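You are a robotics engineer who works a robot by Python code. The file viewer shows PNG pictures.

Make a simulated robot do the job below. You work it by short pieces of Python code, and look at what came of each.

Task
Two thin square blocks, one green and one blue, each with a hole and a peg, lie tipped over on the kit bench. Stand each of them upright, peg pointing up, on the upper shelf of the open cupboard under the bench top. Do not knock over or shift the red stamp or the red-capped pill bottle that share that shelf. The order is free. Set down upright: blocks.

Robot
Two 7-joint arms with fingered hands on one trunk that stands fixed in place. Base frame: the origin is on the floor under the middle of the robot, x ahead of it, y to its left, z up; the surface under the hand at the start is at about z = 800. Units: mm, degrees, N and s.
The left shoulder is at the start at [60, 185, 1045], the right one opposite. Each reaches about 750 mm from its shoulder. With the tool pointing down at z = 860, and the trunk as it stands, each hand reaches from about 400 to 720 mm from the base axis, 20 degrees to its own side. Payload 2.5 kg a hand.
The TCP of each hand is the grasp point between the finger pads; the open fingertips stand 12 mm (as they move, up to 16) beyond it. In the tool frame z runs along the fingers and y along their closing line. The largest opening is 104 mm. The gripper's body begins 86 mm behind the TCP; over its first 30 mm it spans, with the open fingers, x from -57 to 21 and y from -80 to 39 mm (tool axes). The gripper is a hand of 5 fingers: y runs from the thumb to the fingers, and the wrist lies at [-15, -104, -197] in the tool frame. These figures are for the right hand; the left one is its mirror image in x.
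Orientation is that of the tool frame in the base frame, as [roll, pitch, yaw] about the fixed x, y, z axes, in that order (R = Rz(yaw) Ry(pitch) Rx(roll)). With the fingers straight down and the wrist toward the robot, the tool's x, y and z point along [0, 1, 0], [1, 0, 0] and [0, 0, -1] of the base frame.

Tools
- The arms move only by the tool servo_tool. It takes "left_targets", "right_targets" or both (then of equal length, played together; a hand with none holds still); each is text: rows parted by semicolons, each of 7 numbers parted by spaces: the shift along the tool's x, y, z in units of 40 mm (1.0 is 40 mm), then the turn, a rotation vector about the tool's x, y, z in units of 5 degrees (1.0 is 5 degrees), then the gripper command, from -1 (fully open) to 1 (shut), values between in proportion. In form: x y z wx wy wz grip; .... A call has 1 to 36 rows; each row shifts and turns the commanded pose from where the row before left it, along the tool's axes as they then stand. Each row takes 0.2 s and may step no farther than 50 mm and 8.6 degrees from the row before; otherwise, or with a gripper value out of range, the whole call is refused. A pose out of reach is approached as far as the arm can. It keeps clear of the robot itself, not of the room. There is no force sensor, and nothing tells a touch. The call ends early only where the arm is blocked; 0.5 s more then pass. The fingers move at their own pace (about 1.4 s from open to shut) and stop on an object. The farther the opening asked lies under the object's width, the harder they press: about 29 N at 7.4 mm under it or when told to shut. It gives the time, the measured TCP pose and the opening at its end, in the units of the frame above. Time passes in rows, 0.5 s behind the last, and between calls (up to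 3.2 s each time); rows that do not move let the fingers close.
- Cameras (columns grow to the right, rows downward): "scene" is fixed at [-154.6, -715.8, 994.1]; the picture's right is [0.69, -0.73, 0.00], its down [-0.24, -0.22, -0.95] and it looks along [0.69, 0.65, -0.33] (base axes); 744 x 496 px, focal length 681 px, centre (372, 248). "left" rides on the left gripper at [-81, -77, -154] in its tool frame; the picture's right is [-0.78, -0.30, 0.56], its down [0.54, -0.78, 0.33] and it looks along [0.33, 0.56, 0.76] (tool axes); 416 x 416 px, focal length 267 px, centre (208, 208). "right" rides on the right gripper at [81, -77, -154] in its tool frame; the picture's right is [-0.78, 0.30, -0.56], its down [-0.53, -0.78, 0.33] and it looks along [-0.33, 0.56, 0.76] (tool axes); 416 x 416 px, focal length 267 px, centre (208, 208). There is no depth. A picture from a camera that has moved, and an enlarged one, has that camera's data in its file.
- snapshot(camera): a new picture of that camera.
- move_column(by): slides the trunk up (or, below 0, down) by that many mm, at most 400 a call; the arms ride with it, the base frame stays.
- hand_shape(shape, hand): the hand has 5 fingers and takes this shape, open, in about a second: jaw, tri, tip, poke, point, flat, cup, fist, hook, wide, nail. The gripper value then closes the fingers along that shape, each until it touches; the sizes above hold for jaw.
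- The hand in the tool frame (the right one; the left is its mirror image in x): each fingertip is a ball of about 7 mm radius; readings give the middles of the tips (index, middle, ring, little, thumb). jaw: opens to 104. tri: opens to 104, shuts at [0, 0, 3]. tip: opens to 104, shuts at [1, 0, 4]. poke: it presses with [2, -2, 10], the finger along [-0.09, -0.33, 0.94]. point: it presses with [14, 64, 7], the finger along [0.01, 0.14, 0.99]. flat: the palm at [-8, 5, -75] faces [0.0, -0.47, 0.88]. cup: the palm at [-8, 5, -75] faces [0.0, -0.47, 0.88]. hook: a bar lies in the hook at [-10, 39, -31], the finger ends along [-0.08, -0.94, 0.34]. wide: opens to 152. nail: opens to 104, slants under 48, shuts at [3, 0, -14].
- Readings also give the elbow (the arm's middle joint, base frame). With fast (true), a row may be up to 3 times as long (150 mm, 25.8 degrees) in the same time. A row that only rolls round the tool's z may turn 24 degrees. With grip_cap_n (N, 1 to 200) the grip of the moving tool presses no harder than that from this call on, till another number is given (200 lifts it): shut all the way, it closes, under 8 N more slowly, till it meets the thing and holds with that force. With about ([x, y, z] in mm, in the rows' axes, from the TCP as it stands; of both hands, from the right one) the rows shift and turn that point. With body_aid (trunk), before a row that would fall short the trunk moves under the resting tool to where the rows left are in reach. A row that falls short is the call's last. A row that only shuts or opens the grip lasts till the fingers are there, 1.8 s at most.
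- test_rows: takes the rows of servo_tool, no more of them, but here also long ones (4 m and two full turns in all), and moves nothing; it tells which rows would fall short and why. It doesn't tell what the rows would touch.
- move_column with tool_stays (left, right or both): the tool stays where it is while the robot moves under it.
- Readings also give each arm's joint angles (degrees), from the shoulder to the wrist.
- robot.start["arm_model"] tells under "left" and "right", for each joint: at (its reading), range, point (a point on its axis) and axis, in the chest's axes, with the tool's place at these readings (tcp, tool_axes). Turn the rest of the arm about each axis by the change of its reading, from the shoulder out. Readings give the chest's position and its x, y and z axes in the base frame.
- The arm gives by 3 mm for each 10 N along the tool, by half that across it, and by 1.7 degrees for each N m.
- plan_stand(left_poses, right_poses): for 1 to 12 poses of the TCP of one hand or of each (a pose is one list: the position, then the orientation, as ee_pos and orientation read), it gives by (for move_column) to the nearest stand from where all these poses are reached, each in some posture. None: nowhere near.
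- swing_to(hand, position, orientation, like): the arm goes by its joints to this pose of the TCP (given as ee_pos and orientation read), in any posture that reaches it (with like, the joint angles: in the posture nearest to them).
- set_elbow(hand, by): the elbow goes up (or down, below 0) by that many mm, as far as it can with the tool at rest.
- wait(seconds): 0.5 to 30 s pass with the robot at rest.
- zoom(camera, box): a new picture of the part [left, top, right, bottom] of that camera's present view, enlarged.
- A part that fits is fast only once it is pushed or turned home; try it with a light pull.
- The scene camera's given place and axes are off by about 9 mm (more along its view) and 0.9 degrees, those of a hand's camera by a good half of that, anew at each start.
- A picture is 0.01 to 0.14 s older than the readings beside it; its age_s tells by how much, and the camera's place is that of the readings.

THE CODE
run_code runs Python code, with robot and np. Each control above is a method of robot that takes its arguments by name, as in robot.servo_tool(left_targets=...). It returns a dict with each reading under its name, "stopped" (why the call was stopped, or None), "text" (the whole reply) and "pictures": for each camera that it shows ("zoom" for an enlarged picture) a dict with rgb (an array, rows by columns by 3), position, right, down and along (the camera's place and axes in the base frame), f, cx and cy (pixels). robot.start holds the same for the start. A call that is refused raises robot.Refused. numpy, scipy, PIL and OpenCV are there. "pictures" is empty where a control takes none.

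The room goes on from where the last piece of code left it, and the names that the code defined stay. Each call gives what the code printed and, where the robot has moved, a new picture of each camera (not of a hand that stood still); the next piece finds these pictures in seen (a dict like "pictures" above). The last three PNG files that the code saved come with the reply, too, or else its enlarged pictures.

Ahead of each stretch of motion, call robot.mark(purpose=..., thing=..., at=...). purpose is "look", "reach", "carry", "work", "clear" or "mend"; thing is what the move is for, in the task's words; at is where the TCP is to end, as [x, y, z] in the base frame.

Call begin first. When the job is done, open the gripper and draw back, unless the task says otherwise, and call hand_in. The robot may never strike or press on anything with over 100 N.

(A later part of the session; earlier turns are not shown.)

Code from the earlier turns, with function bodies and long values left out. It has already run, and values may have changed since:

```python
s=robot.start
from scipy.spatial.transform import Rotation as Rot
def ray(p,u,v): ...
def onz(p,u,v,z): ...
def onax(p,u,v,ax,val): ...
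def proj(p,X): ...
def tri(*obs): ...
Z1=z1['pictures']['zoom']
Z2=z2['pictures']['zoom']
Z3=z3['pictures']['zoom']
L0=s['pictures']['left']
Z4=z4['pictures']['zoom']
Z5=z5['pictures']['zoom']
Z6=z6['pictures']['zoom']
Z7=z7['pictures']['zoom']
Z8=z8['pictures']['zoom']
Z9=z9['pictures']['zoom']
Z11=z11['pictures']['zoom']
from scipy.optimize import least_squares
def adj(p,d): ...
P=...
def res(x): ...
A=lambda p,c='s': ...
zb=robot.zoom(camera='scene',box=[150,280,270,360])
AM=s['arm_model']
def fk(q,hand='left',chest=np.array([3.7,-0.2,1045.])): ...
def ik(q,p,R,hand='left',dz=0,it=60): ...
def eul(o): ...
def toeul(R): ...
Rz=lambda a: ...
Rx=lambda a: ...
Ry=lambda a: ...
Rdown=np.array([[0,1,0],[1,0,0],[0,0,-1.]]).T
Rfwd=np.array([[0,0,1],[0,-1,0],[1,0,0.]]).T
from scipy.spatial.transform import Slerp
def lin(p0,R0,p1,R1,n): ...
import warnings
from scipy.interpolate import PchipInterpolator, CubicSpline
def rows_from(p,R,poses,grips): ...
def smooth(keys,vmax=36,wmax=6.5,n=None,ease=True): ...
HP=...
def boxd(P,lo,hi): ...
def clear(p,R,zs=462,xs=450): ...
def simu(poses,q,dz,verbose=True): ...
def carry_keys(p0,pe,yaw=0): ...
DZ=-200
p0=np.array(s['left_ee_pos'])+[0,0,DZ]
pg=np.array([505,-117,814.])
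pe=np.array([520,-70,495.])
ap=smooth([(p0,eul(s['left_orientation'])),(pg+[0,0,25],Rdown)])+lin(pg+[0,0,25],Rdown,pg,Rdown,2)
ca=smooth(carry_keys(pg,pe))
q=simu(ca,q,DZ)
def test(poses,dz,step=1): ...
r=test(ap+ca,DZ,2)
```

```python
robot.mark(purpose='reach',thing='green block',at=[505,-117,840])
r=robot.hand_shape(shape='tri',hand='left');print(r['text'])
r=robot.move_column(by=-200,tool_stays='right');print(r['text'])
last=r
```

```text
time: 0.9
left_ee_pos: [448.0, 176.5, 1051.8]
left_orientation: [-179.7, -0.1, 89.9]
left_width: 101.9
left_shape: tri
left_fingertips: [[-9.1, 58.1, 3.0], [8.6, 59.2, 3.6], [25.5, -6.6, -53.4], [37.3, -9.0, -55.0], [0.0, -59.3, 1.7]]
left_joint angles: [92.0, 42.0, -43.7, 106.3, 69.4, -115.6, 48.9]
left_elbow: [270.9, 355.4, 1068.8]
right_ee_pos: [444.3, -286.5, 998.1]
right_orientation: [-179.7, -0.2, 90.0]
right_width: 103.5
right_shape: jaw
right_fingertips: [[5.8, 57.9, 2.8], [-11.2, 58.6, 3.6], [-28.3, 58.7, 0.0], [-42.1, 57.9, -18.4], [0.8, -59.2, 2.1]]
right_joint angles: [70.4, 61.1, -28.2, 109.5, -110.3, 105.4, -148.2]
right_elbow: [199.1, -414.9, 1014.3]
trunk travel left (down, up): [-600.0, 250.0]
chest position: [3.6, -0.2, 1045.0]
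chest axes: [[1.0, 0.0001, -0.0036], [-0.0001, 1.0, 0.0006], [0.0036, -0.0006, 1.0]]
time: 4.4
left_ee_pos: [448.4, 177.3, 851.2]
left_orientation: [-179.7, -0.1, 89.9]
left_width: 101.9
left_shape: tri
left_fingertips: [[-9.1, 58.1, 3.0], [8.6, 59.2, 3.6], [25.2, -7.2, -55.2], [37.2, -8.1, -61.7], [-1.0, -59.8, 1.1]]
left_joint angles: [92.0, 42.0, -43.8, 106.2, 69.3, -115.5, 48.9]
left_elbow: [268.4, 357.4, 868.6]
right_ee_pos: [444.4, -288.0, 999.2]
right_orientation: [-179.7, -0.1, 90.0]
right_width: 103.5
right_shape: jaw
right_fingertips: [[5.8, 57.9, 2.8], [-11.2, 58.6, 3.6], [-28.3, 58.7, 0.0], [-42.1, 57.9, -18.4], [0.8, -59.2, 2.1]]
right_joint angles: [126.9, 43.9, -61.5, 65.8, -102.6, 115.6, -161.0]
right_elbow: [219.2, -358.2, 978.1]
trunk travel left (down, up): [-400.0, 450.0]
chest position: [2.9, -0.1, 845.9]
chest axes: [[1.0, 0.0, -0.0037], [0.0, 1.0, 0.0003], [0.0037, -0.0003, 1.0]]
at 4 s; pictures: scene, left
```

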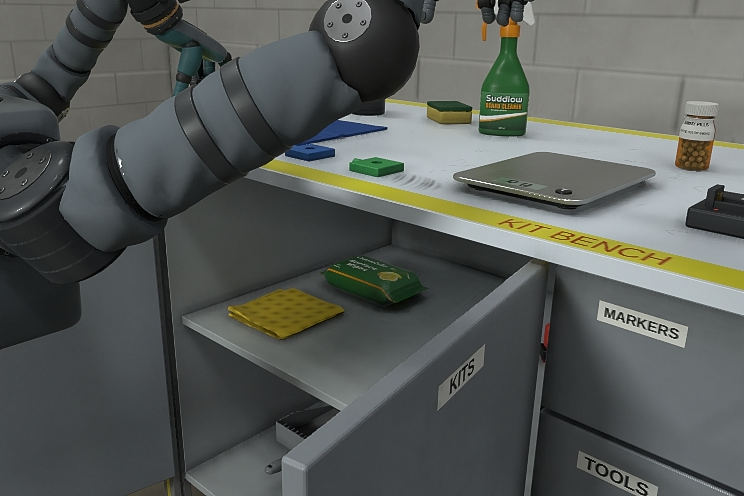

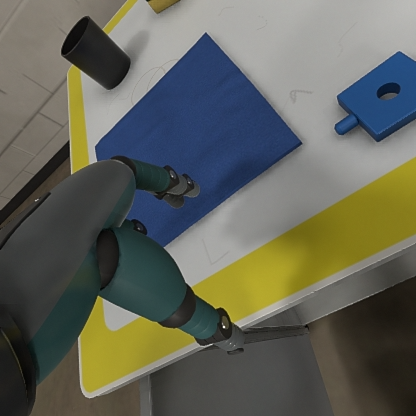

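```python
L1=seen['left'];r1=last
a=robot.zoom(camera='left',box=[316,44,416,144]);Y1=a['pictures']['zoom']
a=robot.zoom(camera='left',box=[150,130,310,290]);Y2=a['pictures']['zoom']
a=robot.zoom(camera='left',box=[206,206,416,416]);Y3=a['pictures']['zoom']
print({k:v for k,v in L1.items() if k!='rgb'})
```

```text
{'position': array([ 370.9,   95. , 1007.3]), 'right': array([-0.3, -0.8, -0.6]), 'down': array([-0.8,  0.5, -0.3]), 'along': array([ 0.6,  0.3, -0.8]), 'f': 267.1, 'cx': 208.0, 'cy': 208.0, 'age_s': 0.125}
at 4 s; pictures: 024_zoom.png, 025_zoom.png, 026_zoom.png
```

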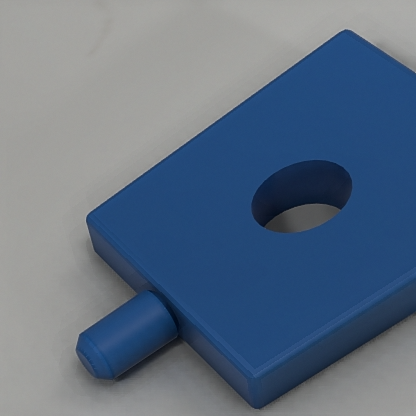

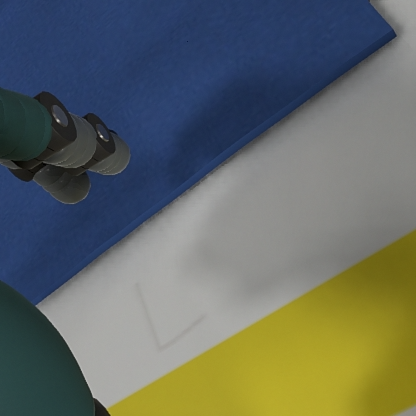

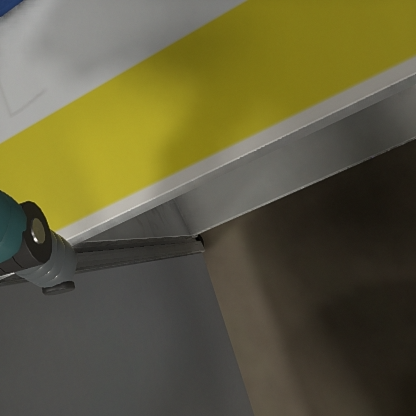

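```python
print('ba',tri((Z2,255,369),(Y1,253,378)),'bb',tri((Z2,120,211),(Y1,87,216)),'bc',tri((Z2,320,96),(Y1,347,30)),'bh',tri((Z2,286,229),(Y1,301,196)))
print('L',tri((Z7,303,69),(Y2,160,349)),'c3',tri((Z11,397,367),(Y2,396,33)),'c1',tri((Z11,251,185),(L1,206,32.5)))
print('peg tip',tri((Z2,123,325),(Y1,90,363)),'bottom corner',tri((Z2,255,381),(Y1,256,408)))
R1=eul(r1['left_orientation']);p1=np.array(r1['left_ee_pos'])
print('cam in tool',R1.T@(L1['position']-p1))
for t in r1['left_fingertips']: print(proj(Y2,p1+R1@np.array(t)),proj(Y3,p1+R1@np.array(t)))
```

```text
ba (array([485.4,  34.8, 804.2]), [0.3, 0.3]) bb (array([535.9,  35.4, 807.2]), [0.1, 0.1]) bc (array([535.4, -15.6, 807.4]), [0.2, 0.2]) bh (array([510.5,   9.7, 806.9]), [0.2, 0.2])
L (array([466.1, 200.7, 803. ]), [1.2, 1.2]) c3 (array([521.8,  78.2, 799.9]), [0.1, 0.1]) c1 (array([763.3,  89.7, 808.3]), [0.5, 0.5])
peg tip (array([513.1,  50.6, 796.4]), [0.3, 0.3]) bottom corner (array([485.9,  34.8, 793.3]), [0.2, 0.2])
cam in tool [ -82.2  -78.2 -155.8]
[124.7 160.7] [-15.9 -28.1]
[ 83.7 188.8] [-47.1  -6.6]
[-69.2 367.9] [-163.6  129.8]
[-129.7  392.3] [-209.7  148.4]
[235.6 565.3] [ 68.6 280.2]
at 4 s; pictures: none, as the robot has not moved
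```

```python
def cur(): return np.array(last['left_ee_pos']),eul(last['left_orientation'])
cmd=None
def go(poses,grips,start=None,**kw):
    global last,cmd
    p,R=start if start is not None else cur()
    r=robot.servo_tool(left_targets=rows_from(p,R,poses,grips),**kw);last=r;cmd=poses[-1]
    pm,Rm=cur()
    print('t',r['time'],'stopped',r['stopped'],'pos',pm,'err',pm-cmd[0],'roterr',np.degrees(Rot.from_matrix(Rm@cmd[1].T).as_rotvec()),'w',r['left_width'])
    print(' tips',r['left_fingertips'],'\n joints',r['left_joint angles'],'elbow',r['left_elbow'],'chest',r['chest position'],'right',r['right_ee_pos'])
    return r
robot.mark(purpose='reach',thing='green block',at=[506,-117,838])
poses=smooth([cur(),([495,-50,848],Rdown),([506,-117,838],Rdown)],vmax=40)
r=go(poses,list(np.linspace(-1,-.42,len(poses))))
L2=r['pictures']['left'];r2=r
a=robot.zoom(camera='left',box=[150,150,330,330]);Y4=a['pictures']['zoom']
a=robot.zoom(camera='scene',box=[315,105,439,188]);Y5=a['pictures']['zoom']
a=robot.zoom(camera='right',box=[0,100,120,220]);Y6=a['pictures']['zoom']
```

```text
t 7.5 stopped None pos [ 506.9 -117.5  840.3] err [ 0.9 -0.5  2.3] roterr [ 0.   0.1 -0.1] w 73.8
 tips [[-9.0, 43.8, 4.4], [8.6, 43.6, 3.6], [25.2, -7.2, -55.2], [37.2, -8.1, -61.7], [0.2, -45.8, 2.7]] 
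 joints [116.7, -9.3, -84.2, 55.6, 77.3, -90.1, 64.4] elbow [293.4, 123.1, 968.7] chest [4.2, -1.1, 845.2] right [442.8, -287.6, 997.2]
Traceback (most recent call last):
  File "code12", line 15, in <module>
    L2=r['pictures']['left'];r2=r
       ~~~~~~~~~~~~~^^^^^^^^
KeyError: 'left'
at 8 s; pictures: scene, left
```

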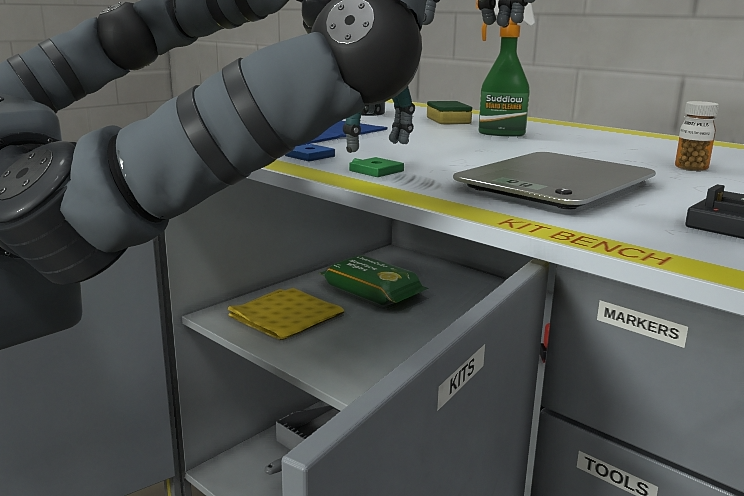

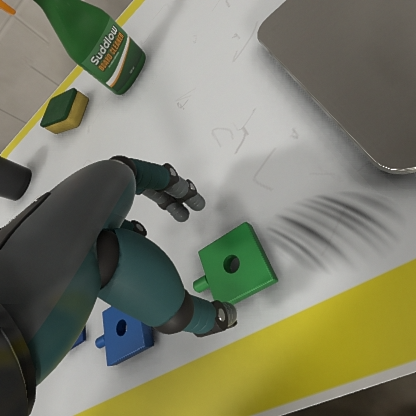

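```python
L2=seen['left'];r2=last
a=robot.zoom(camera='left',box=[140,170,300,330]);Y4=a['pictures']['zoom']
a=robot.zoom(camera='scene',box=[315,105,439,188]);Y5=a['pictures']['zoom']
a=robot.zoom(camera='left',box=[85,290,175,380]);Y6=a['pictures']['zoom']
```

```text
at 8 s; pictures: 029_zoom.png, 030_zoom.png, 031_zoom.png
```

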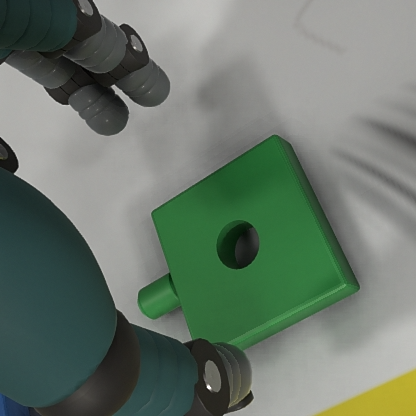

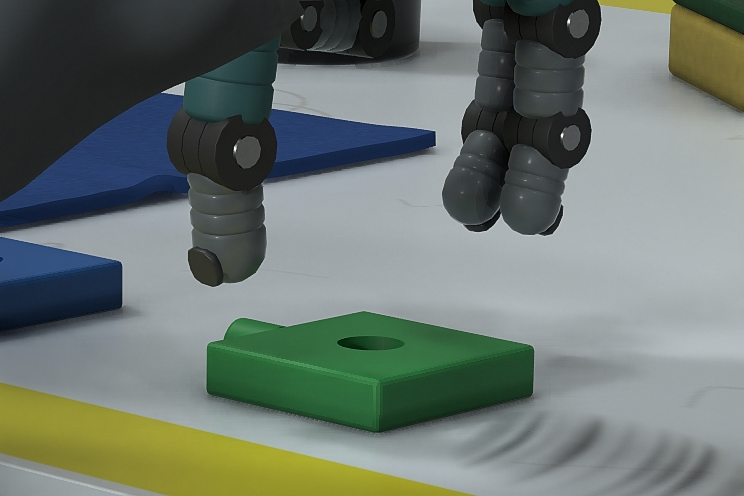

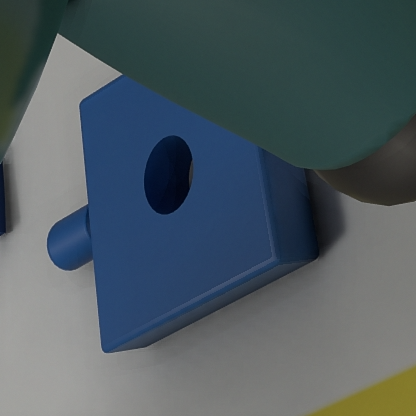

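```python
def camR(p): return np.array([p['right'],p['down'],p['along']]).T
for L,r_ in((L0,s),(L1,r1),(L2,r2)):
    R_=eul(r_['left_orientation']);p_=np.array(r_['left_ee_pos'])
    print('cam in tool',R_.T@(L['position']-p_),(R_.T@camR(L)).T.ravel().round(4).tolist())
def adjc(p,d):  # correction in the camera's own axes
    q=dict(p);C=camR(p);q['position']=np.array(p['position'])+C@d[:3];C2=C@Rot.from_rotvec(np.radians(d[3:6])).as_matrix()
    q['right'],q['down'],q['along']=C2.T;return q
OBS={n:[(c if c!='l' else 'l0',p,u,v,2.) for c,p,u,v in o] for n,o in P.items()}
def add(n,c,p,u,v,sg=2.): OBS.setdefault(n,[]).append((c,p,u,v,sg))
add('ba','l1',Y1,253,378);add('bb','l1',Y1,87,216);add('bc','l1',Y1,347,30);add('bh','l1',Y1,301,196);add('L','l1',Y2,160,349);add('c3','l1',Y2,396,33);add('c1','l1',L1,206,32.5,1)
add('bh','l2',Y6,168,175);add('ba','l2',Y6,103,351);add('bb','l2',Y6,80,103);add('bd','l2',Y6,276,262);add('bd','s',Z1,194,217)
add('gh','l2',Y4,238,244.5);add('gb','l2',Y4,151,214);add('gc','l2',Y4,275,134);add('gd','l2',Y4,346,284)
add('gh','s',Y5,370,343);add('gd','s',Y5,380,380);add('gc','s',Y5,533,346);add('gb','s',Y5,365,311);add('ga','s',Y5,207,343)
add('gdb','s',Y5,380,432);add('gdb','l2',Y4,360,290);add('gdb','r',Z3,181,386)
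add('i2','l2',Y4,149,86,3);add('m2','l2',Y4,107,114,3);add('i2','s',Y5,532,205,3);add('m2','s',Y5,472,196,3);add('t2','s',Y5,233,251,3)
RD={'l0':s,'l1':r1,'l2':r2}
TIPS={'i2':('l2',0),'m2':('l2',1),'t2':('l2',4)}
INIT={'ga':[480,-98,808],'t2':[461,-117,837]}
EXTRA=[]
def BA():
    names=list(OBS);ls=list(RD)
    X0=np.array([INIT[n] if n in INIT else tri(*[o[1:4] for o in OBS[n]])[0] for n in names],float)
    nc=18+6*len(ls)
    def unpack(x):
        E=dict(zip(ls,x[18:nc].reshape(-1,6)));X=dict(zip(names,x[nc:].reshape(-1,3)))
        def cam(c,p):
            if c=='s':return adj(p,x[0:6])
            if c=='r':return adj(p,x[12:18])
            return adj(adjc(p,x[6:12]),E[c])
        return cam,E,X
    def res(x):
        cam,E,X=unpack(x);r=[];cache={}
        for n in names:
            for c,p,u,v,sg in OBS[n]:
                if id(p) not in cache: cache[id(p)]=cam(c,p)
                r+=list((proj(cache[id(p)],X[n])-[u,v])/sg)
        r+=list(x[0:3]/6)+list(x[3:6]/0.55)+list(x[6:9]/3)+list(x[9:12]/.3)+list(x[12:15]/3)+list(x[15:18]/.3)
        for c in ls: r+=list(E[c][:3]/.7)+list(E[c][3:]/.1)
        top=[n for n in('ba','bb','bc','bd','bh','gd','gc','gb','ga','gh')]
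        zb=np.mean([X[n][2] for n in top]);r+=[(X[n][2]-zb)/.3 for n in top]
        r+=[(X['L'][2]-X[k][2])/.4 for k in('K1','K2','gdb')]+[(X[n][2]-X['c1'][2])/.5 for n in('c2','c3')]
        r+=list((X['gdb']-X['gd'])[:2]/.4)
        for n,(c,i) in TIPS.items():
            rr=RD[c];r+=list((X[n]-(np.array(rr['left_ee_pos'])+eul(rr['left_orientation'])@np.array(rr['left_fingertips'][i])))/1.0)
        for f in EXTRA: r+=list(f(cam,X))
        return np.array(r)
    sol=least_squares(res,np.r_[np.zeros(nc),X0.ravel()],loss='soft_l1',f_scale=2)
    cov=np.linalg.inv(sol.jac.T@sol.jac);sd=np.sqrt(np.diag(cov))
    print('cost',sol.cost,'scene',sol.x[:6].round(2).tolist(),'left',sol.x[6:12].round(2).tolist())
    cam,E,X=unpack(sol.x);return cam,E,X,dict(zip(names,sd[nc:].reshape(-1,3))),sol.x
cam,E,X,SD,xs=BA()
for n in X: print(n,X[n],SD[n])
print(E)
```

```text
cam in tool [ -82.6  -78.2 -154.6] [-0.7775, -0.2961, 0.5549, 0.5344, -0.7763, 0.3344, 0.3316, 0.5566, 0.7617]
cam in tool [ -82.2  -78.2 -155.8] [-0.7758, -0.295, 0.5576, 0.5355, -0.7755, 0.3346, 0.3337, 0.5582, 0.7597]
cam in tool [ -80.6  -78.2 -153.9] [-0.7759, -0.2959, 0.557, 0.5348, -0.7768, 0.3324, 0.3344, 0.5558, 0.761]
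cost 17.93940610209254 scene [0.07, 1.63, 6.22, -0.81, -0.54, -0.77] left [3.88, -0.44, -5.85, -0.38, 0.17, 0.35]
ba [475.7  31.7 811.6] [1.2 1.2 0.9]
bb [526.3  31.6 811.7] [1.2 1.2 0.9]
bc [525.9 -18.7 811.6] [1.2 1.3 0.9]
bh [501.    6.5 811.9] [1.2 1.2 0.9]
c1 [757.7  84.8 805.4] [2.4 1.8 1.1]
c2 [505.  314.8 805.4] [2.  2.3 1.1]
L [460.5 198.4 800.3] [1.6 1.7 0.9]
c3 [512.5  73.5 805.4] [1.4 1.4 1. ]
mug [880.2 248.8 887.4] [7.  3.9 4. ]
gd [ 475.1 -148.7  811.7] [1.1 1.  0.8]
gc [ 525.5 -148.7  811.7] [1.2 1.1 0.8]
gb [525.5 -98.5 811.7] [1.2 1.1 0.8]
gh [ 500.3 -123.2  811.8] [1.2 1.1 0.8]
T [ 513.  -384.1  820.9] [2.  1.6 1.3]
K1 [ 413.2 -367.   800.3] [1.7 1.5 1. ]
K2 [ 438.5 -366.9  800.2] [1.7 1.5 1. ]
d1 [ 502.4 -299.3  818.6] [1.8 1.5 1.3]
d2 [ 525.  -299.2  818.3] [1.9 1.5 1.3]
d3 [ 525.2 -358.5  818.9] [2.  1.6 1.3]
d4 [ 501.9 -359.4  818.7] [1.9 1.6 1.3]
bd [475.4 -18.9 811.7] [1.2 1.2 0.9]
ga [474.9 -97.8 811.7] [2.2 2.2 0.9]
gdb [ 475.2 -148.8  800.4] [1.1 1.  0.9]
i2 [ 550.6 -126.2  836.5] [0.8 0.8 0.8]
m2 [ 550.5 -108.6  836.6] [0.8 0.8 0.7]
t2 [ 461.6 -117.9  836.9] [0.9 0.9 0.8]
{'l0': array([-0.2,  0.1,  0.2,  0. ,  0. , -0. ]), 'l1': array([-0.2, -0.2, -0.3, -0. ,  0. ,  0. ]), 'l2': array([ 0.3, -0.1,  0.2,  0. , -0. , -0. ])}
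at 8 s; pictures: none, as the robot has not moved
```

```python
Rg=Ry(-1.0)@Rdown   # thumb a little lower, level with the fingertips
print((Rg@np.array([[0,-33,3],[0,33,4.2]]).T).T)
robot.mark(purpose='reach',thing='green block',at=[501,-116,813])
st=(np.array([506.9,-117.5,840.4]),cur()[1])
poses=[(np.array([503.5,-116.6,834.]),Rg),(np.array([501.3,-116,824.]),Rg),(np.array([501,-116,817.]),Rg),(np.array([501,-116,813.7]),Rg)]
r=go(poses,[-.42,-.38,-.3,-.25],start=st)
a=robot.zoom(camera='scene',box=[315,115,439,198]);Y7=a['pictures']['zoom']
a=robot.zoom(camera='left',box=[140,170,300,330]);Y8=a['pictures']['zoom'];r3=last
```

```text
[[-32.9   0.   -3.6]
 [ 33.1   0.   -3.6]]
t 8.8 stopped None pos [ 501.  -116.5  813.4] err [ 0.  -0.5 -0.3] roterr [ 0.  -0.3  0.1] w 64.6
 tips [[-9.3, 39.3, 3.8], [8.8, 39.6, 2.7], [25.2, -7.2, -55.2], [36.1, -8.0, -62.2], [0.4, -40.5, 2.6]] 
 joints [113.9, -6.2, -85.8, 65.5, 74.5, -89.0, 71.4] elbow [303.5, 137.4, 955.8] chest [4.2, -1.1, 845.2] right [442.8, -287.7, 997.2]
at 9 s; pictures: scene, left, 033_zoom.png, 034_zoom.png
```

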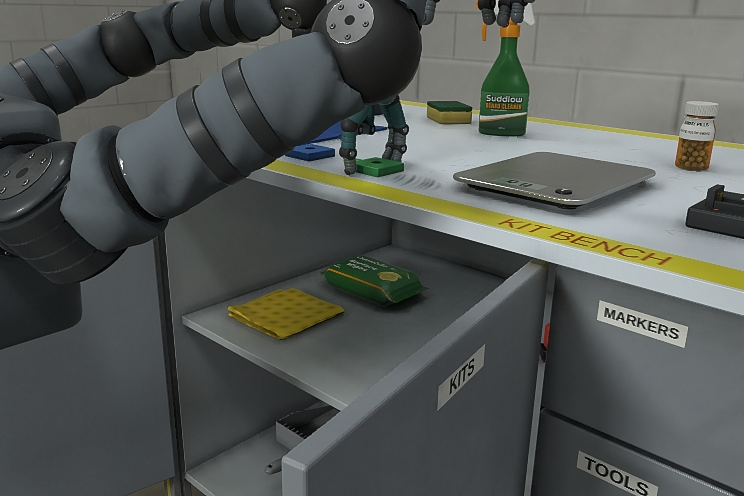

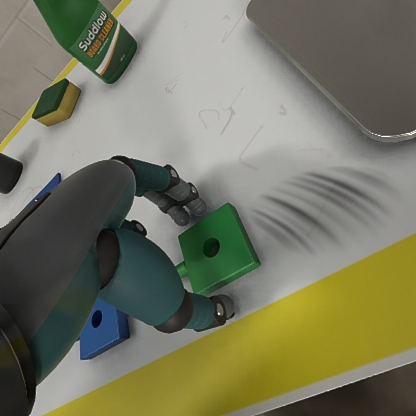

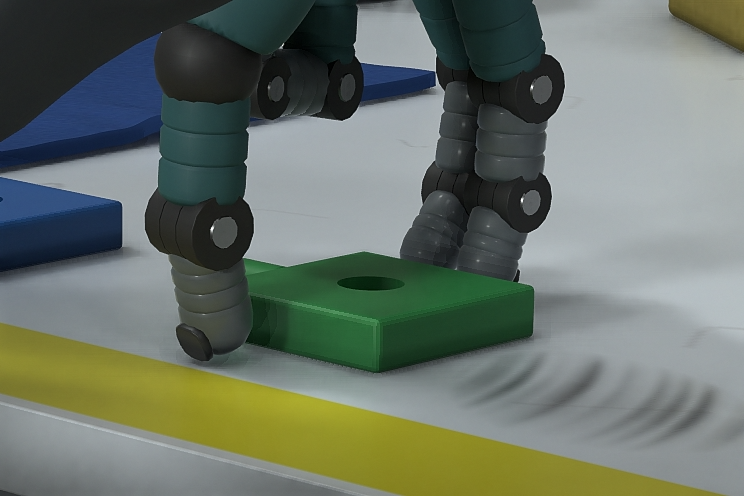

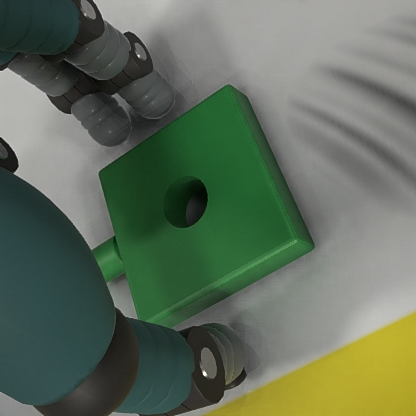

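```python
c=cam('s',Y7)
print('thumb centre',onax(c,218,322,0,460.5),onax(c,218,322,1,-116.3),'nail low',onax(c,205,361,0,454))
p_,R_=cur()
for i in(0,1,4):
    T=p_+R_@np.array(last['left_fingertips'][i]);print(T,proj(c,T),proj(adjc(Y8,xs[6:12]),T))
print('block corners in hand cam',[onz(adjc(Y8,xs[6:12]),*uv,811.7) for uv in[(98,174),(230,85),(298,241),(186,201)]])
```

```text
thumb centre [ 460.5 -115.3  808.1] [ 459.5 -116.3  808.4] nail low [ 454.  -117.8  801. ]
[ 540.4 -125.7  810.5] [497.8 266.1] [151.5  90.1]
[ 540.6 -107.6  811.6] [438.7 249.1] [106.  119.1]
[ 460.6 -116.2  809.9] [221.2 314.5] [209.4 354.7]
block corners in hand cam [array([524.6, -99.4, 811.7]), array([ 524.3, -150.3,  811.7]), array([ 474.3, -150.2,  811.7]), array([ 500.1, -125. ,  811.7])]
at 9 s; pictures: none, as the robot has not moved
```

```python
pg=np.array([500.7,-116.3,812.2])
r=go([(pg,Rg),(pg,Rg),(pg,Rg)],[-.25,1,1],start=cmd,grip_cap_n=15)
a=robot.zoom(camera='scene',box=[315,115,439,198]);Y9=a['pictures']['zoom']
a=robot.zoom(camera='left',box=[140,170,300,330]);Y10=a['pictures']['zoom'];r4=last
```

```text
t 10.8 stopped None pos [ 500.2 -117.4  812. ] err [-0.5 -1.1 -0.2] roterr [-0.1 -0.1 -0.1] w 44.0
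 tips [[-8.8, 27.7, 4.9], [8.4, 26.7, 4.5], [25.4, -7.6, -61.1], [36.5, -6.0, -67.3], [0.1, -34.0, 3.1]] 
 joints [113.8, -6.4, -85.8, 65.1, 74.6, -89.0, 71.2] elbow [303.2, 133.1, 954.9] chest [3.8, -1.0, 845.2] right [442.8, -287.6, 997.2]
at 11 s; pictures: scene, left, 037_zoom.png, 038_zoom.png
```

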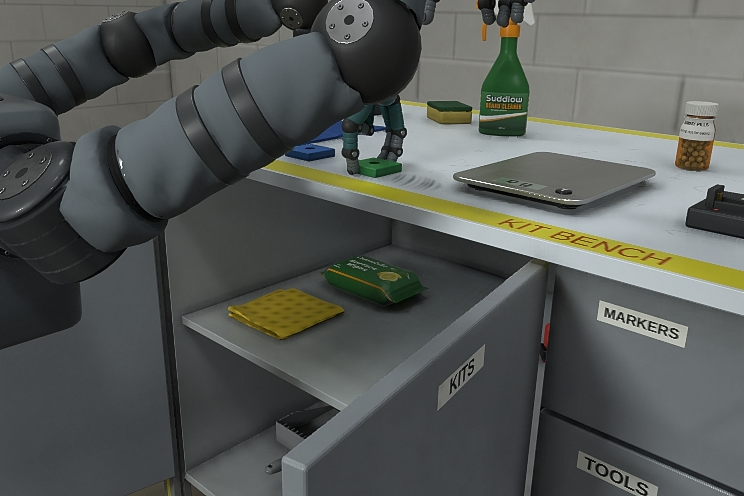

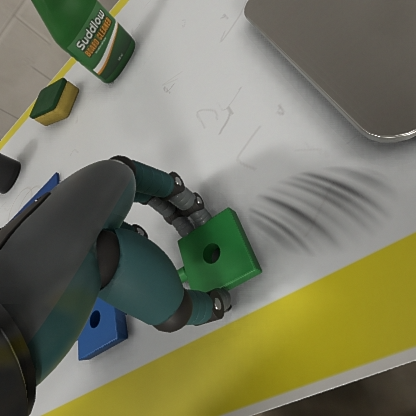

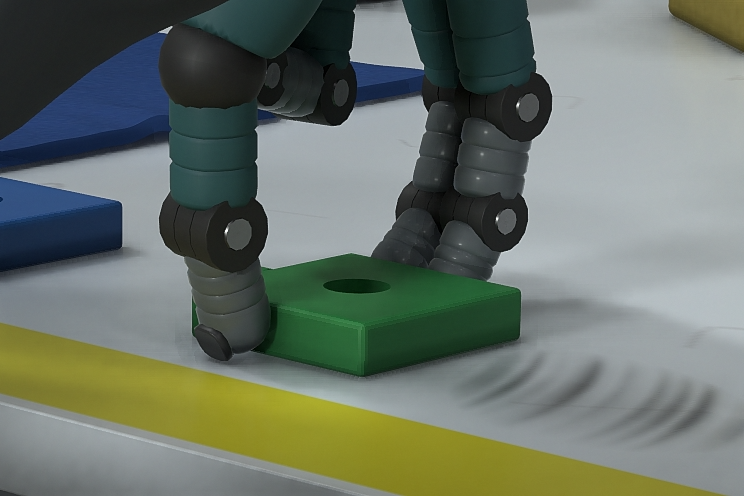

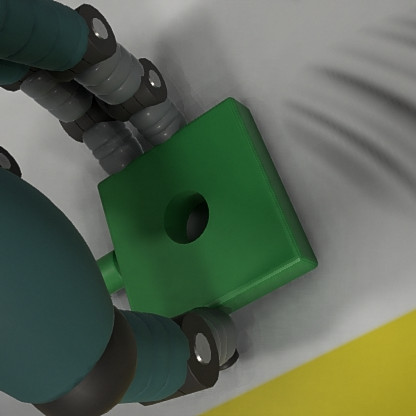

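```python
robot.mark(purpose='carry',thing='green block',at=[520,-70,495])
r=go([(pg+[0,0,5],Rg),(pg+[-3,2,18],Rg),(pg+[-10,7,33],Rg),(pg+[-16,11,39],Rg)],1,start=cmd)
a=robot.zoom(camera='scene',box=[300,95,424,178]);Y11=a['pictures']['zoom']
a=robot.zoom(camera='left',box=[140,170,300,330]);Y12=a['pictures']['zoom'];r5=last
```

```text
t 12.1 stopped None pos [ 483.7 -105.9  849.3] err [-1.  -0.6 -1.9] roterr [-0.1 -0.3  0. ] w 43.6
 tips [[-8.8, 27.7, 4.9], [8.4, 26.7, 4.5], [24.3, -5.4, -65.8], [37.1, -6.0, -71.0], [0.1, -34.0, 3.1]] 
 joints [120.6, -4.4, -86.4, 66.7, 81.1, -90.5, 70.8] elbow [291.0, 142.0, 980.4] chest [4.2, -1.1, 845.0] right [442.9, -287.7, 997.2]
at 12 s; pictures: scene, left, 041_zoom.png, 042_zoom.png
```

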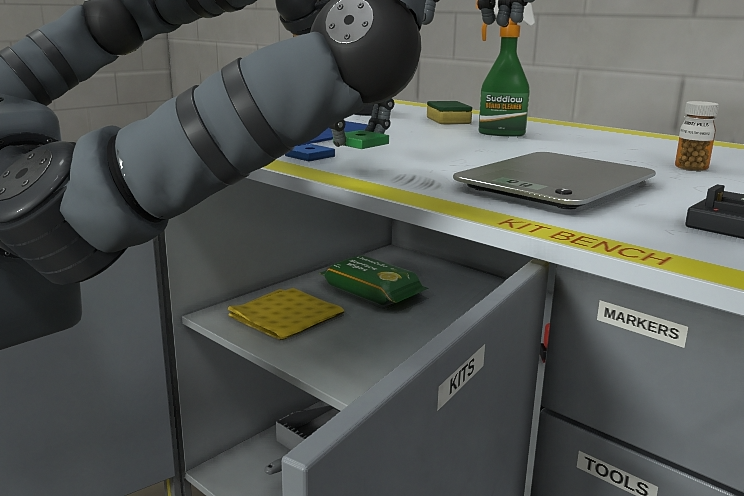

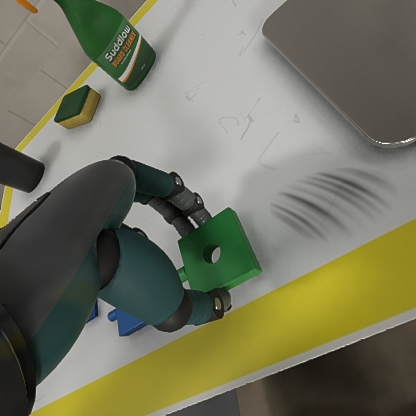

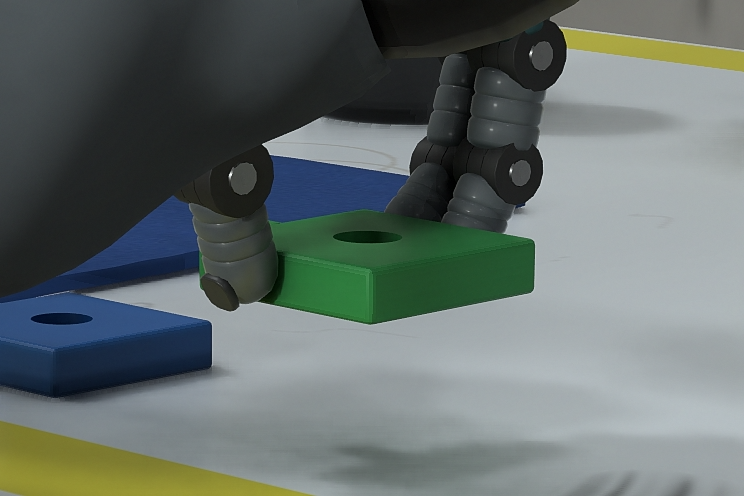

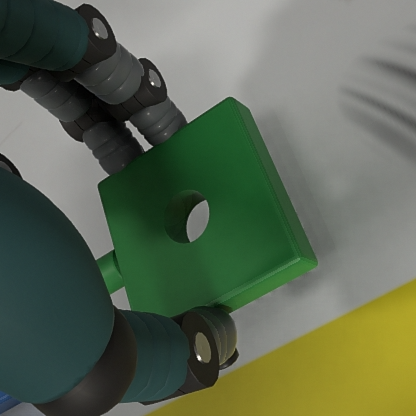

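```python
def mids(Rp):
    sl=Slerp([0,1],Rot.from_matrix([Rg,Rp]));return lambda a:sl(a).as_matrix()
m=mids(Rfwd)
K1=[cmd,([420,-55,856],Rg),([355,0,850],Rg),([322,18,800],Rg),([325,18,725],m(.03)),([358,12,645],m(.18)),([395,0,592],m(.4))]
K2=[K1[-1],([435,-30,550],m(.7)),([468,-60,528],m(.95)),([490,-70,520],Rfwd),([520,-70,505],Rfwd),([520,-70,492],Rfwd)]
c1=smooth(K1);c2=smooth(K2)
q=simu(c1,last['left_joint angles'],DZ);print();q=simu(c2,q,DZ)
print(len(c1),len(c2))
print(robot.test_rows(left_targets=rows_from(*cmd,(c1+c2)[::-1][::2][::-1],1))['text'])
print(robot.test_rows(left_targets=rows_from(*cmd,c1,1))['text'])
```

```text
[476.4 -99.  852.4] e0 [121.  -3. -86.  68.  82. -91.  71.] el [290. 151. 983.] wr [ 369.  -84. 1048.] [ 36. 373. 203.]
[456.9 -84.2 854.5] e0 [122.   1. -85.  77.  83. -93.  75.] el [289. 172. 988.] wr [ 349.  -69. 1050.] [ 38. 375. 181.]
[429.5 -62.6 855.9] e0 [123.   7. -84.  88.  85. -96.  80.] el [286. 199. 994.] wr [ 322.  -48. 1051.] [ 39. 377. 151.]
[402.7 -40.1 855.6] e0 [124.  13. -82.  97.  87. -98.  84.] el [281. 224. 997.] wr [ 295.  -25. 1051.] [ 40. 378. 121.]
[376.6 -16.8 853.5] e0 [ 125.   18.  -80.  106.   90. -100.   88.] el [274. 249. 998.] wr [ 269.   -2. 1049.] [ 38. 378.  94.]
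[349.2   3.5 847.3] e0 [ 126.   22.  -78.  115.   93. -101.   93.] el [267. 269. 998.] wr [ 241.   19. 1043.] [ 35. 374.  67.]
[328.4  14.8 822. ] e0 [ 125.   25.  -78.  124.   93. -101.   99.] el [267. 280. 992.] wr [ 221.   30. 1017.] [ 15. 352.  48.]
[322.1  18.  788.4] e0 [122.  25. -81. 130.  90. -99. 105.] el [273. 282. 981.] wr [214.  33. 984.] [ 18. 320.  42.]
[323.3  18.  753.4] e0 [118.  24. -85. 135.  83. -97. 109.] el [283. 276. 968.] wr [213.  32. 947.] [ 17. 286.  40.]
[325.8  17.9 718.5] e0 [115.  22. -91. 138.  75. -96. 112.] el [294. 267. 954.] wr [210.  29. 910.] [ 16. 253.  38.]
[336.1  16.3 686.1] e0 [112.  18. -99. 139.  65. -96. 113.] el [305. 251. 940.] wr [211.  24. 871.] [ 19. 221.  37.]
[348.4  14.  661.7] e0 [ 110.   15. -106.  138.   56.  -96.  112.] el [312. 235. 929.] wr [212.  18. 839.] [ 12. 197.  38.]
[359.6  11.6 642.2] e0 [ 108.   11. -112.  136.   48.  -96.  111.] el [318. 219. 920.] wr [212.  13. 810.] [  6. 175.  38.]
[369.4   9.  624.9] e0 [ 106.    7. -118.  135.   41.  -97.  111.] el [322. 202. 912.] wr [212.  10. 784.] [  5. 155.  37.]
[378.7   6.3 609.9] e0 [ 105.    3. -124.  132.   35.  -97.  110.] el [324. 185. 904.] wr [211.   8. 758.] [ 14. 137.  37.]
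[387.3   3.2 598.5] e0 [ 104.   -0. -128.  130.   30.  -98.  109.] el [325. 169. 897.] wr [211.   6. 736.] [ 26. 123.  37.]
[392.8   1.  593.3] e0 [ 103.   -2. -131.  129.   27.  -98.  108.] el [325. 159. 894.] wr [211.   6. 723.] [ 32. 116.  36.]
[395.  -0. 592.] e0 [ 103.   -3. -132.  128.   26.  -98.  107.] el [325. 154. 893.] wr [211.   6. 719.] [ 34. 113.  36.]

[397.1  -1.4 589.4] e0 [ 103.   -5. -134.  127.   25.  -98.  107.] el [324. 149. 891.] wr [211.   6. 713.] [ 38. 110.  36.]
[402.   -4.8 583.5] e0 [ 102.   -7. -137.  125.   22.  -99.  106.] el [323. 138. 886.] wr [211.   5. 699.] [ 46. 102.  36.]
[408.9  -9.7 575.4] e0 [ 101.  -11. -141.  123.   19.  -99.  105.] el [321. 123. 878.] wr [211.   5. 679.] [59. 91. 37.]
[415.9 -14.9 567.8] e0 [  99.  -14. -145.  120.   16. -100.  103.] el [319. 109. 870.] wr [213.   7. 661.] [73. 79. 39.]
[422.8 -20.2 560.8] e0 [  95.  -13. -147.  116.   10. -101.   97.] el [321. 112. 852.] wr [217.   8. 642.] [88. 67. 42.]
[429.8 -25.7 554.4] e0 [  90.  -10. -147.  113.    1. -101.   88.] el [324. 128. 828.] wr [221.  11. 625.] [102.  56.  46.]
[436.6 -31.4 548.7] e0 [  86.   -7. -147.  110.   -7. -100.   80.] el [324. 141. 808.] wr [226.  14. 609.] [117.  47.  52.]
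[442.3 -36.9 544. ] e0 [  82.   -5. -147.  106.  -15.  -98.   73.] el [323. 151. 792.] wr [232.  18. 594.] [132.  41.  58.]
[447.6 -42.5 540.1] e0 [  80.   -3. -146.  103.  -21.  -95.   67.] el [322. 161. 780.] wr [238.  23. 581.] [147.  38.  64.]
[453.7 -48.6 536. ] e0 [  77.   -1. -146.  100.  -27.  -91.   62.] el [319. 169. 769.] wr [246.  28. 568.] [163.  35.  73.]
[461.9 -55.6 531.2] e0 [  75.    0. -146.   96.  -33.  -87.   58.] el [317. 174. 760.] wr [257.  32. 556.] [176.  33.  85.]
[474.4 -64.3 525.5] e0 [  73.    1. -146.   90.  -38.  -82.   56.] el [314. 177. 752.] wr [274.  34. 544.] [189.  29. 102.]
[502.6 -70.  515.9] e0 [  72.   -1. -147.   81.  -40.  -76.   59.] el [312. 171. 747.] wr [305.  34. 531.] [200.  21. 132.]
[520.  -70.  502.3] e0 [  70.   -2. -147.   73.  -42.  -72.   63.] el [307. 167. 736.] wr [323.  34. 517.] [211.   7. 150.]
[520. -70. 492.] e0 [  67.   -2. -147.   70.  -43.  -72.   64.] el [302. 165. 726.] wr [323.  34. 507.] [221.   0. 150.]
18 15
every row is in reach
left fingertips at the last pose, as now bent (base frame): [[524.0, -98.0, 482.0], [524.0, -98.0, 499.0], [455.0, -66.0, 515.0], [449.0, -65.0, 527.0], [523.0, -36.0, 490.0]]
every row is in reach
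left fingertips at the last pose, as now bent (base frame): [[415.0, -21.0, 591.0], [420.0, -8.0, 600.0], [362.0, 1.0, 652.0], [362.0, 9.0, 663.0], [369.0, 19.0, 576.0]]
at 12 s; pictures: scene
```

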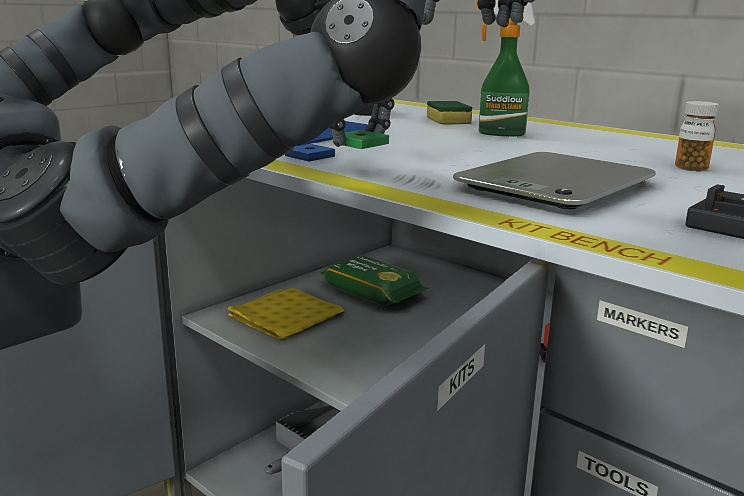

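```python
K1=[cmd,([420,-55,858],Rg),([352,0,852],Rg),([319,18,800],Rg),([319,18,715],m(.02)),([347,12,630],m(.16)),([387,0,578],m(.38))]
c1=smooth(K1)
print([round(clear(*k)[0]) for k in c1])
t=robot.test_rows(left_targets=rows_from(*cmd,c1,1));print(t['text'])
if 'every row is in reach' in t['text']:
    r=go(c1,1,start=cmd);r6=last
```

```text
[36, 39, 41, 42, 40, 37, 18, 21, 21, 22, 29, 18, 14, 20, 32, 42, 47, 48]
every row is in reach
left fingertips at the last pose, as now bent (base frame): [[407.0, -21.0, 577.0], [412.0, -7.0, 586.0], [356.0, 2.0, 639.0], [355.0, 10.0, 649.0], [360.0, 18.0, 562.0]]
t 16.1 stopped None pos [384.7  -1.1 577. ] err [-2.3 -1.1 -1. ] roterr [-0.3 -0.4  0. ] w 43.4
 tips [[-8.8, 27.7, 4.9], [8.4, 26.7, 4.5], [24.3, -5.4, -65.8], [37.1, -6.0, -71.0], [0.1, -34.0, 3.1]] 
 joints [95.3, -0.6, -130.1, 127.8, 21.6, -103.4, 104.5] elbow [331.7, 170.6, 858.7] chest [3.9, -0.7, 844.9] right [443.0, -287.4, 997.2]
at 16 s; pictures: scene, left
```

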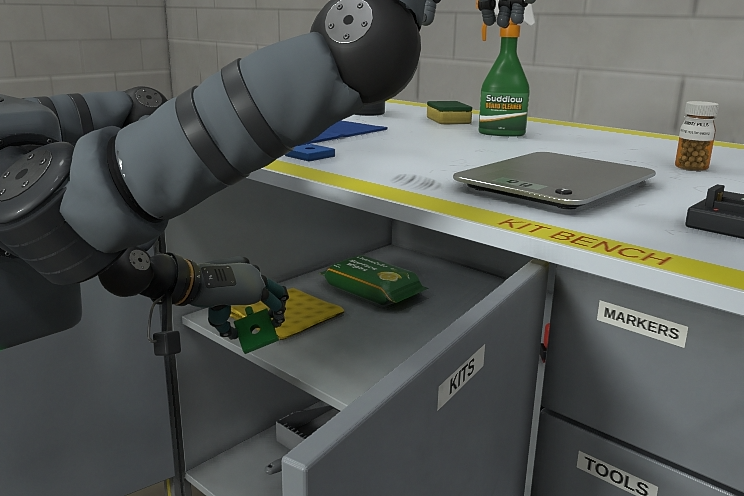

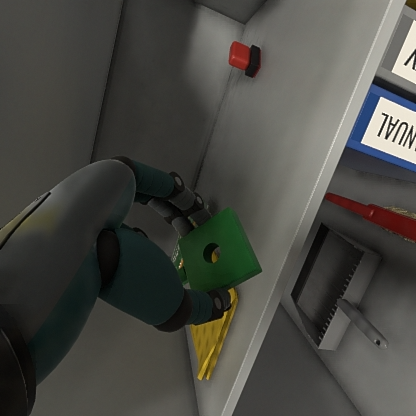

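```python
L6=seen['left'];S6=seen['scene']
a=robot.zoom(camera='left',box=[176,0,416,240]);Y13=a['pictures']['zoom']
a=robot.zoom(camera='left',box=[160,256,320,416]);Y14=a['pictures']['zoom']
a=robot.zoom(camera='scene',box=[130,250,310,370]);Y15=a['pictures']['zoom']
print({k:v for k,v in L6.items() if k!='rgb'})
c=adjc(L6,xs[6:12])
print([onz(c,*uv,462) for uv in[(245,0),(300,0),(392,0),(226,416),(300,245),(257,62)]])
```

```text
{'position': array([218.9, -74.4, 632. ]), 'right': array([-0.2, -0.3, -0.9]), 'down': array([-0.3,  0.9, -0.2]), 'along': array([ 0.9,  0.2, -0.2]), 'f': 267.1, 'cx': 208.0, 'cy': 208.0, 'age_s': 0.127}
[array([1169.7, -529.6,  462. ]), array([ 683.4, -333.3,  462. ]), array([ 456.3, -241.7,  462. ]), array([448.8, 233.6, 462. ]), array([443.5,  -7.8, 462. ]), array([ 814.6, -267.3,  462. ])]
at 16 s; pictures: 050_zoom.png, 051_zoom.png, 052_zoom.png
```

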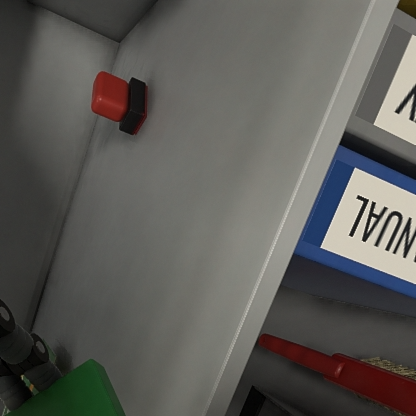

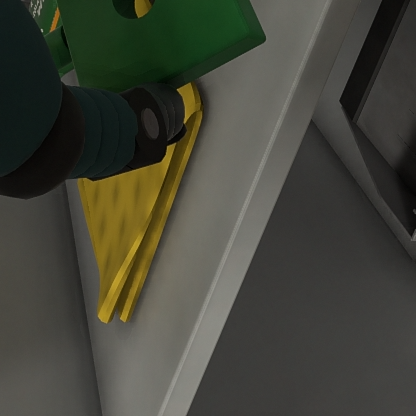

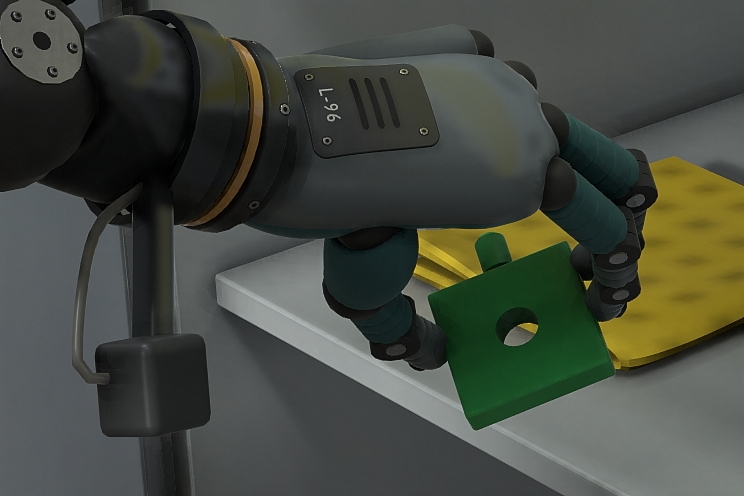

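```python
a=robot.zoom(camera='left',box=[186,346,256,416]);Y16=a['pictures']['zoom']
a=robot.zoom(camera='left',box=[215,28,285,98]);Y17=a['pictures']['zoom']
a=robot.zoom(camera='scene',box=[245,330,369,413]);Y18=a['pictures']['zoom']
ZB=zb['pictures']['zoom']
def prof(p,fix,rng,vertical):
    g=p['rgb'].astype(float).mean(2)
    return [int(round((g[k,fix-1:fix+2] if vertical else g[fix-1:fix+2,k]).mean())) for k in rng]
print('Y16 row 380',list(zip(range(235,335,2),prof(Y16,380,range(235,335,2),False))))
print('ZB col 400',list(zip(range(325,400,2),prof(ZB,400,range(325,400,2),True))))
```

```text
Y16 row 380 [(235, 125), (237, 125), (239, 125), (241, 126), (243, 125), (245, 125), (247, 126), (249, 125), (251, 125), (253, 126), (255, 126), (257, 126), (259, 126), (261, 126), (263, 126), (265, 125), (267, 126), (269, 126), (271, 126), (273, 125), (275, 126), (277, 127), (279, 127), (281, 129), (283, 116), (285, 96), (287, 52), (289, 56), (291, 56), (293, 55), (295, 55), (297, 56), (299, 55), (301, 56), (303, 55), (305, 56), (307, 55), (309, 55), (311, 56), (313, 57), (315, 56), (317, 57), (319, 56), (321, 56), (323, 57), (325, 57), (327, 57), (329, 56), (331, 56), (333, 56)]
ZB col 400 [(325, 112), (327, 113), (329, 114), (331, 128), (333, 137), (335, 141), (337, 140), (339, 139), (341, 124), (343, 126), (345, 127), (347, 128), (349, 128), (351, 127), (353, 128), (355, 127), (357, 128), (359, 127), (361, 127), (363, 127), (365, 128), (367, 128), (369, 127), (371, 128), (373, 128), (375, 127), (377, 129), (379, 103), (381, 50), (383, 54), (385, 54), (387, 54), (389, 54), (391, 54), (393, 55), (395, 54), (397, 55), (399, 54)]
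at 16 s; pictures: 053_zoom.png, 054_zoom.png, 055_zoom.png
```

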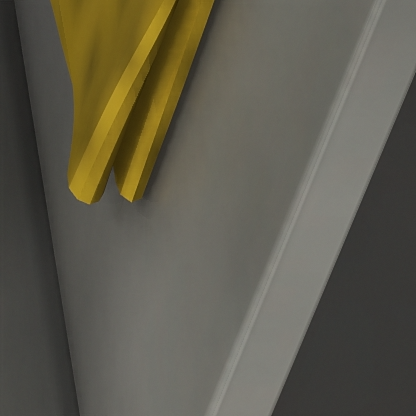

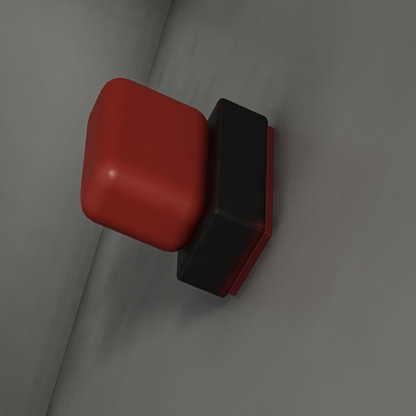

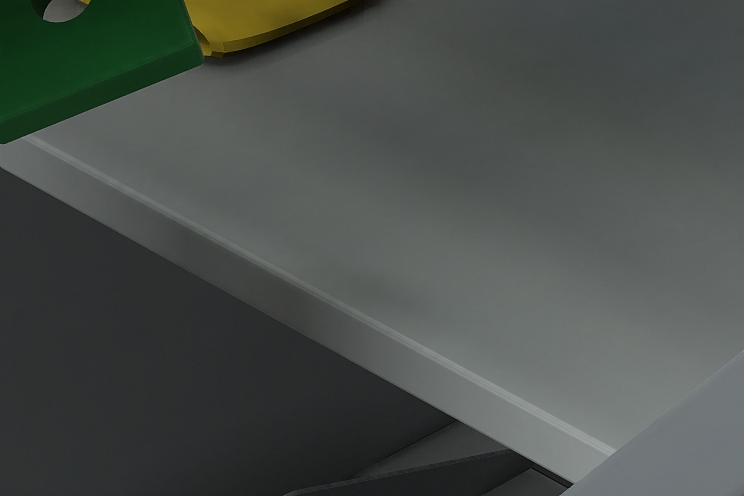

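```python
a=robot.zoom(camera='left',box=[170,195,274,299]);Y19=a['pictures']['zoom']
a=robot.zoom(camera='scene',box=[195,285,319,368]);Y20=a['pictures']['zoom']
RD['l6']=r6
add('yc1','s',ZB,484,178,3);add('yc1','l6',Y16,85,202,3)
add('yc2','s',ZB,486,219,2);add('yc2','l6',Y16,134,203,2)
add('st','s',Z5,330,390,2);add('st','l6',Y17,274,128,2)
cam,E,X,SD,xs=BA()
for n in('yc1','yc2','st','gdb','gh'): print(n,X[n],SD[n])
for z in (458,462,466,470): print(z,onz(cam('s',ZB),400,335,z),onz(cam('s',Y18),600,443,z),onz(cam('l6',Y16),382,0,z),onz(cam('l6',Y16),212,410,z),onz(cam('l6',Y13),376,0,z))
```

```text
cost 19.88313073346336 scene [3.01, 3.05, 4.31, -0.79, -0.65, -0.71] left [3.99, -0.79, -6.23, -0.38, 0.32, 0.4]
yc1 [523.2 261.7 473.5] [7.5 9.7 5.2]
yc2 [521.2 258.7 461.5] [7.1 9.2 5.2]
st [ 742.1 -268.1  479. ] [2.4 1.7 1.9]
gdb [ 474.8 -149.3  800.9] [1.1 1.  0.9]
gh [ 499.8 -123.8  812.3] [1.1 1.  0.8]
458 [462.1 218.4 458. ] [ 462.2 -105.5  458. ] [460.5 136.3 458. ] [461.7 249.2 458. ] [ 457.8 -244.6  458. ]
462 [457.6 211.5 462. ] [ 457.6 -110.   462. ] [454.8 131.3 462. ] [455.9 241.6 462. ] [ 452.1 -240.8  462. ]
466 [453.  204.7 466. ] [ 453.1 -114.5  466. ] [449.  126.3 466. ] [450.1 233.9 466. ] [ 446.3 -236.9  466. ]
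470 [448.5 197.8 470. ] [ 448.5 -119.   470. ] [443.2 121.3 470. ] [444.3 226.3 470. ] [ 440.6 -233.   470. ]
at 16 s; pictures: 056_zoom.png, 057_zoom.png
```

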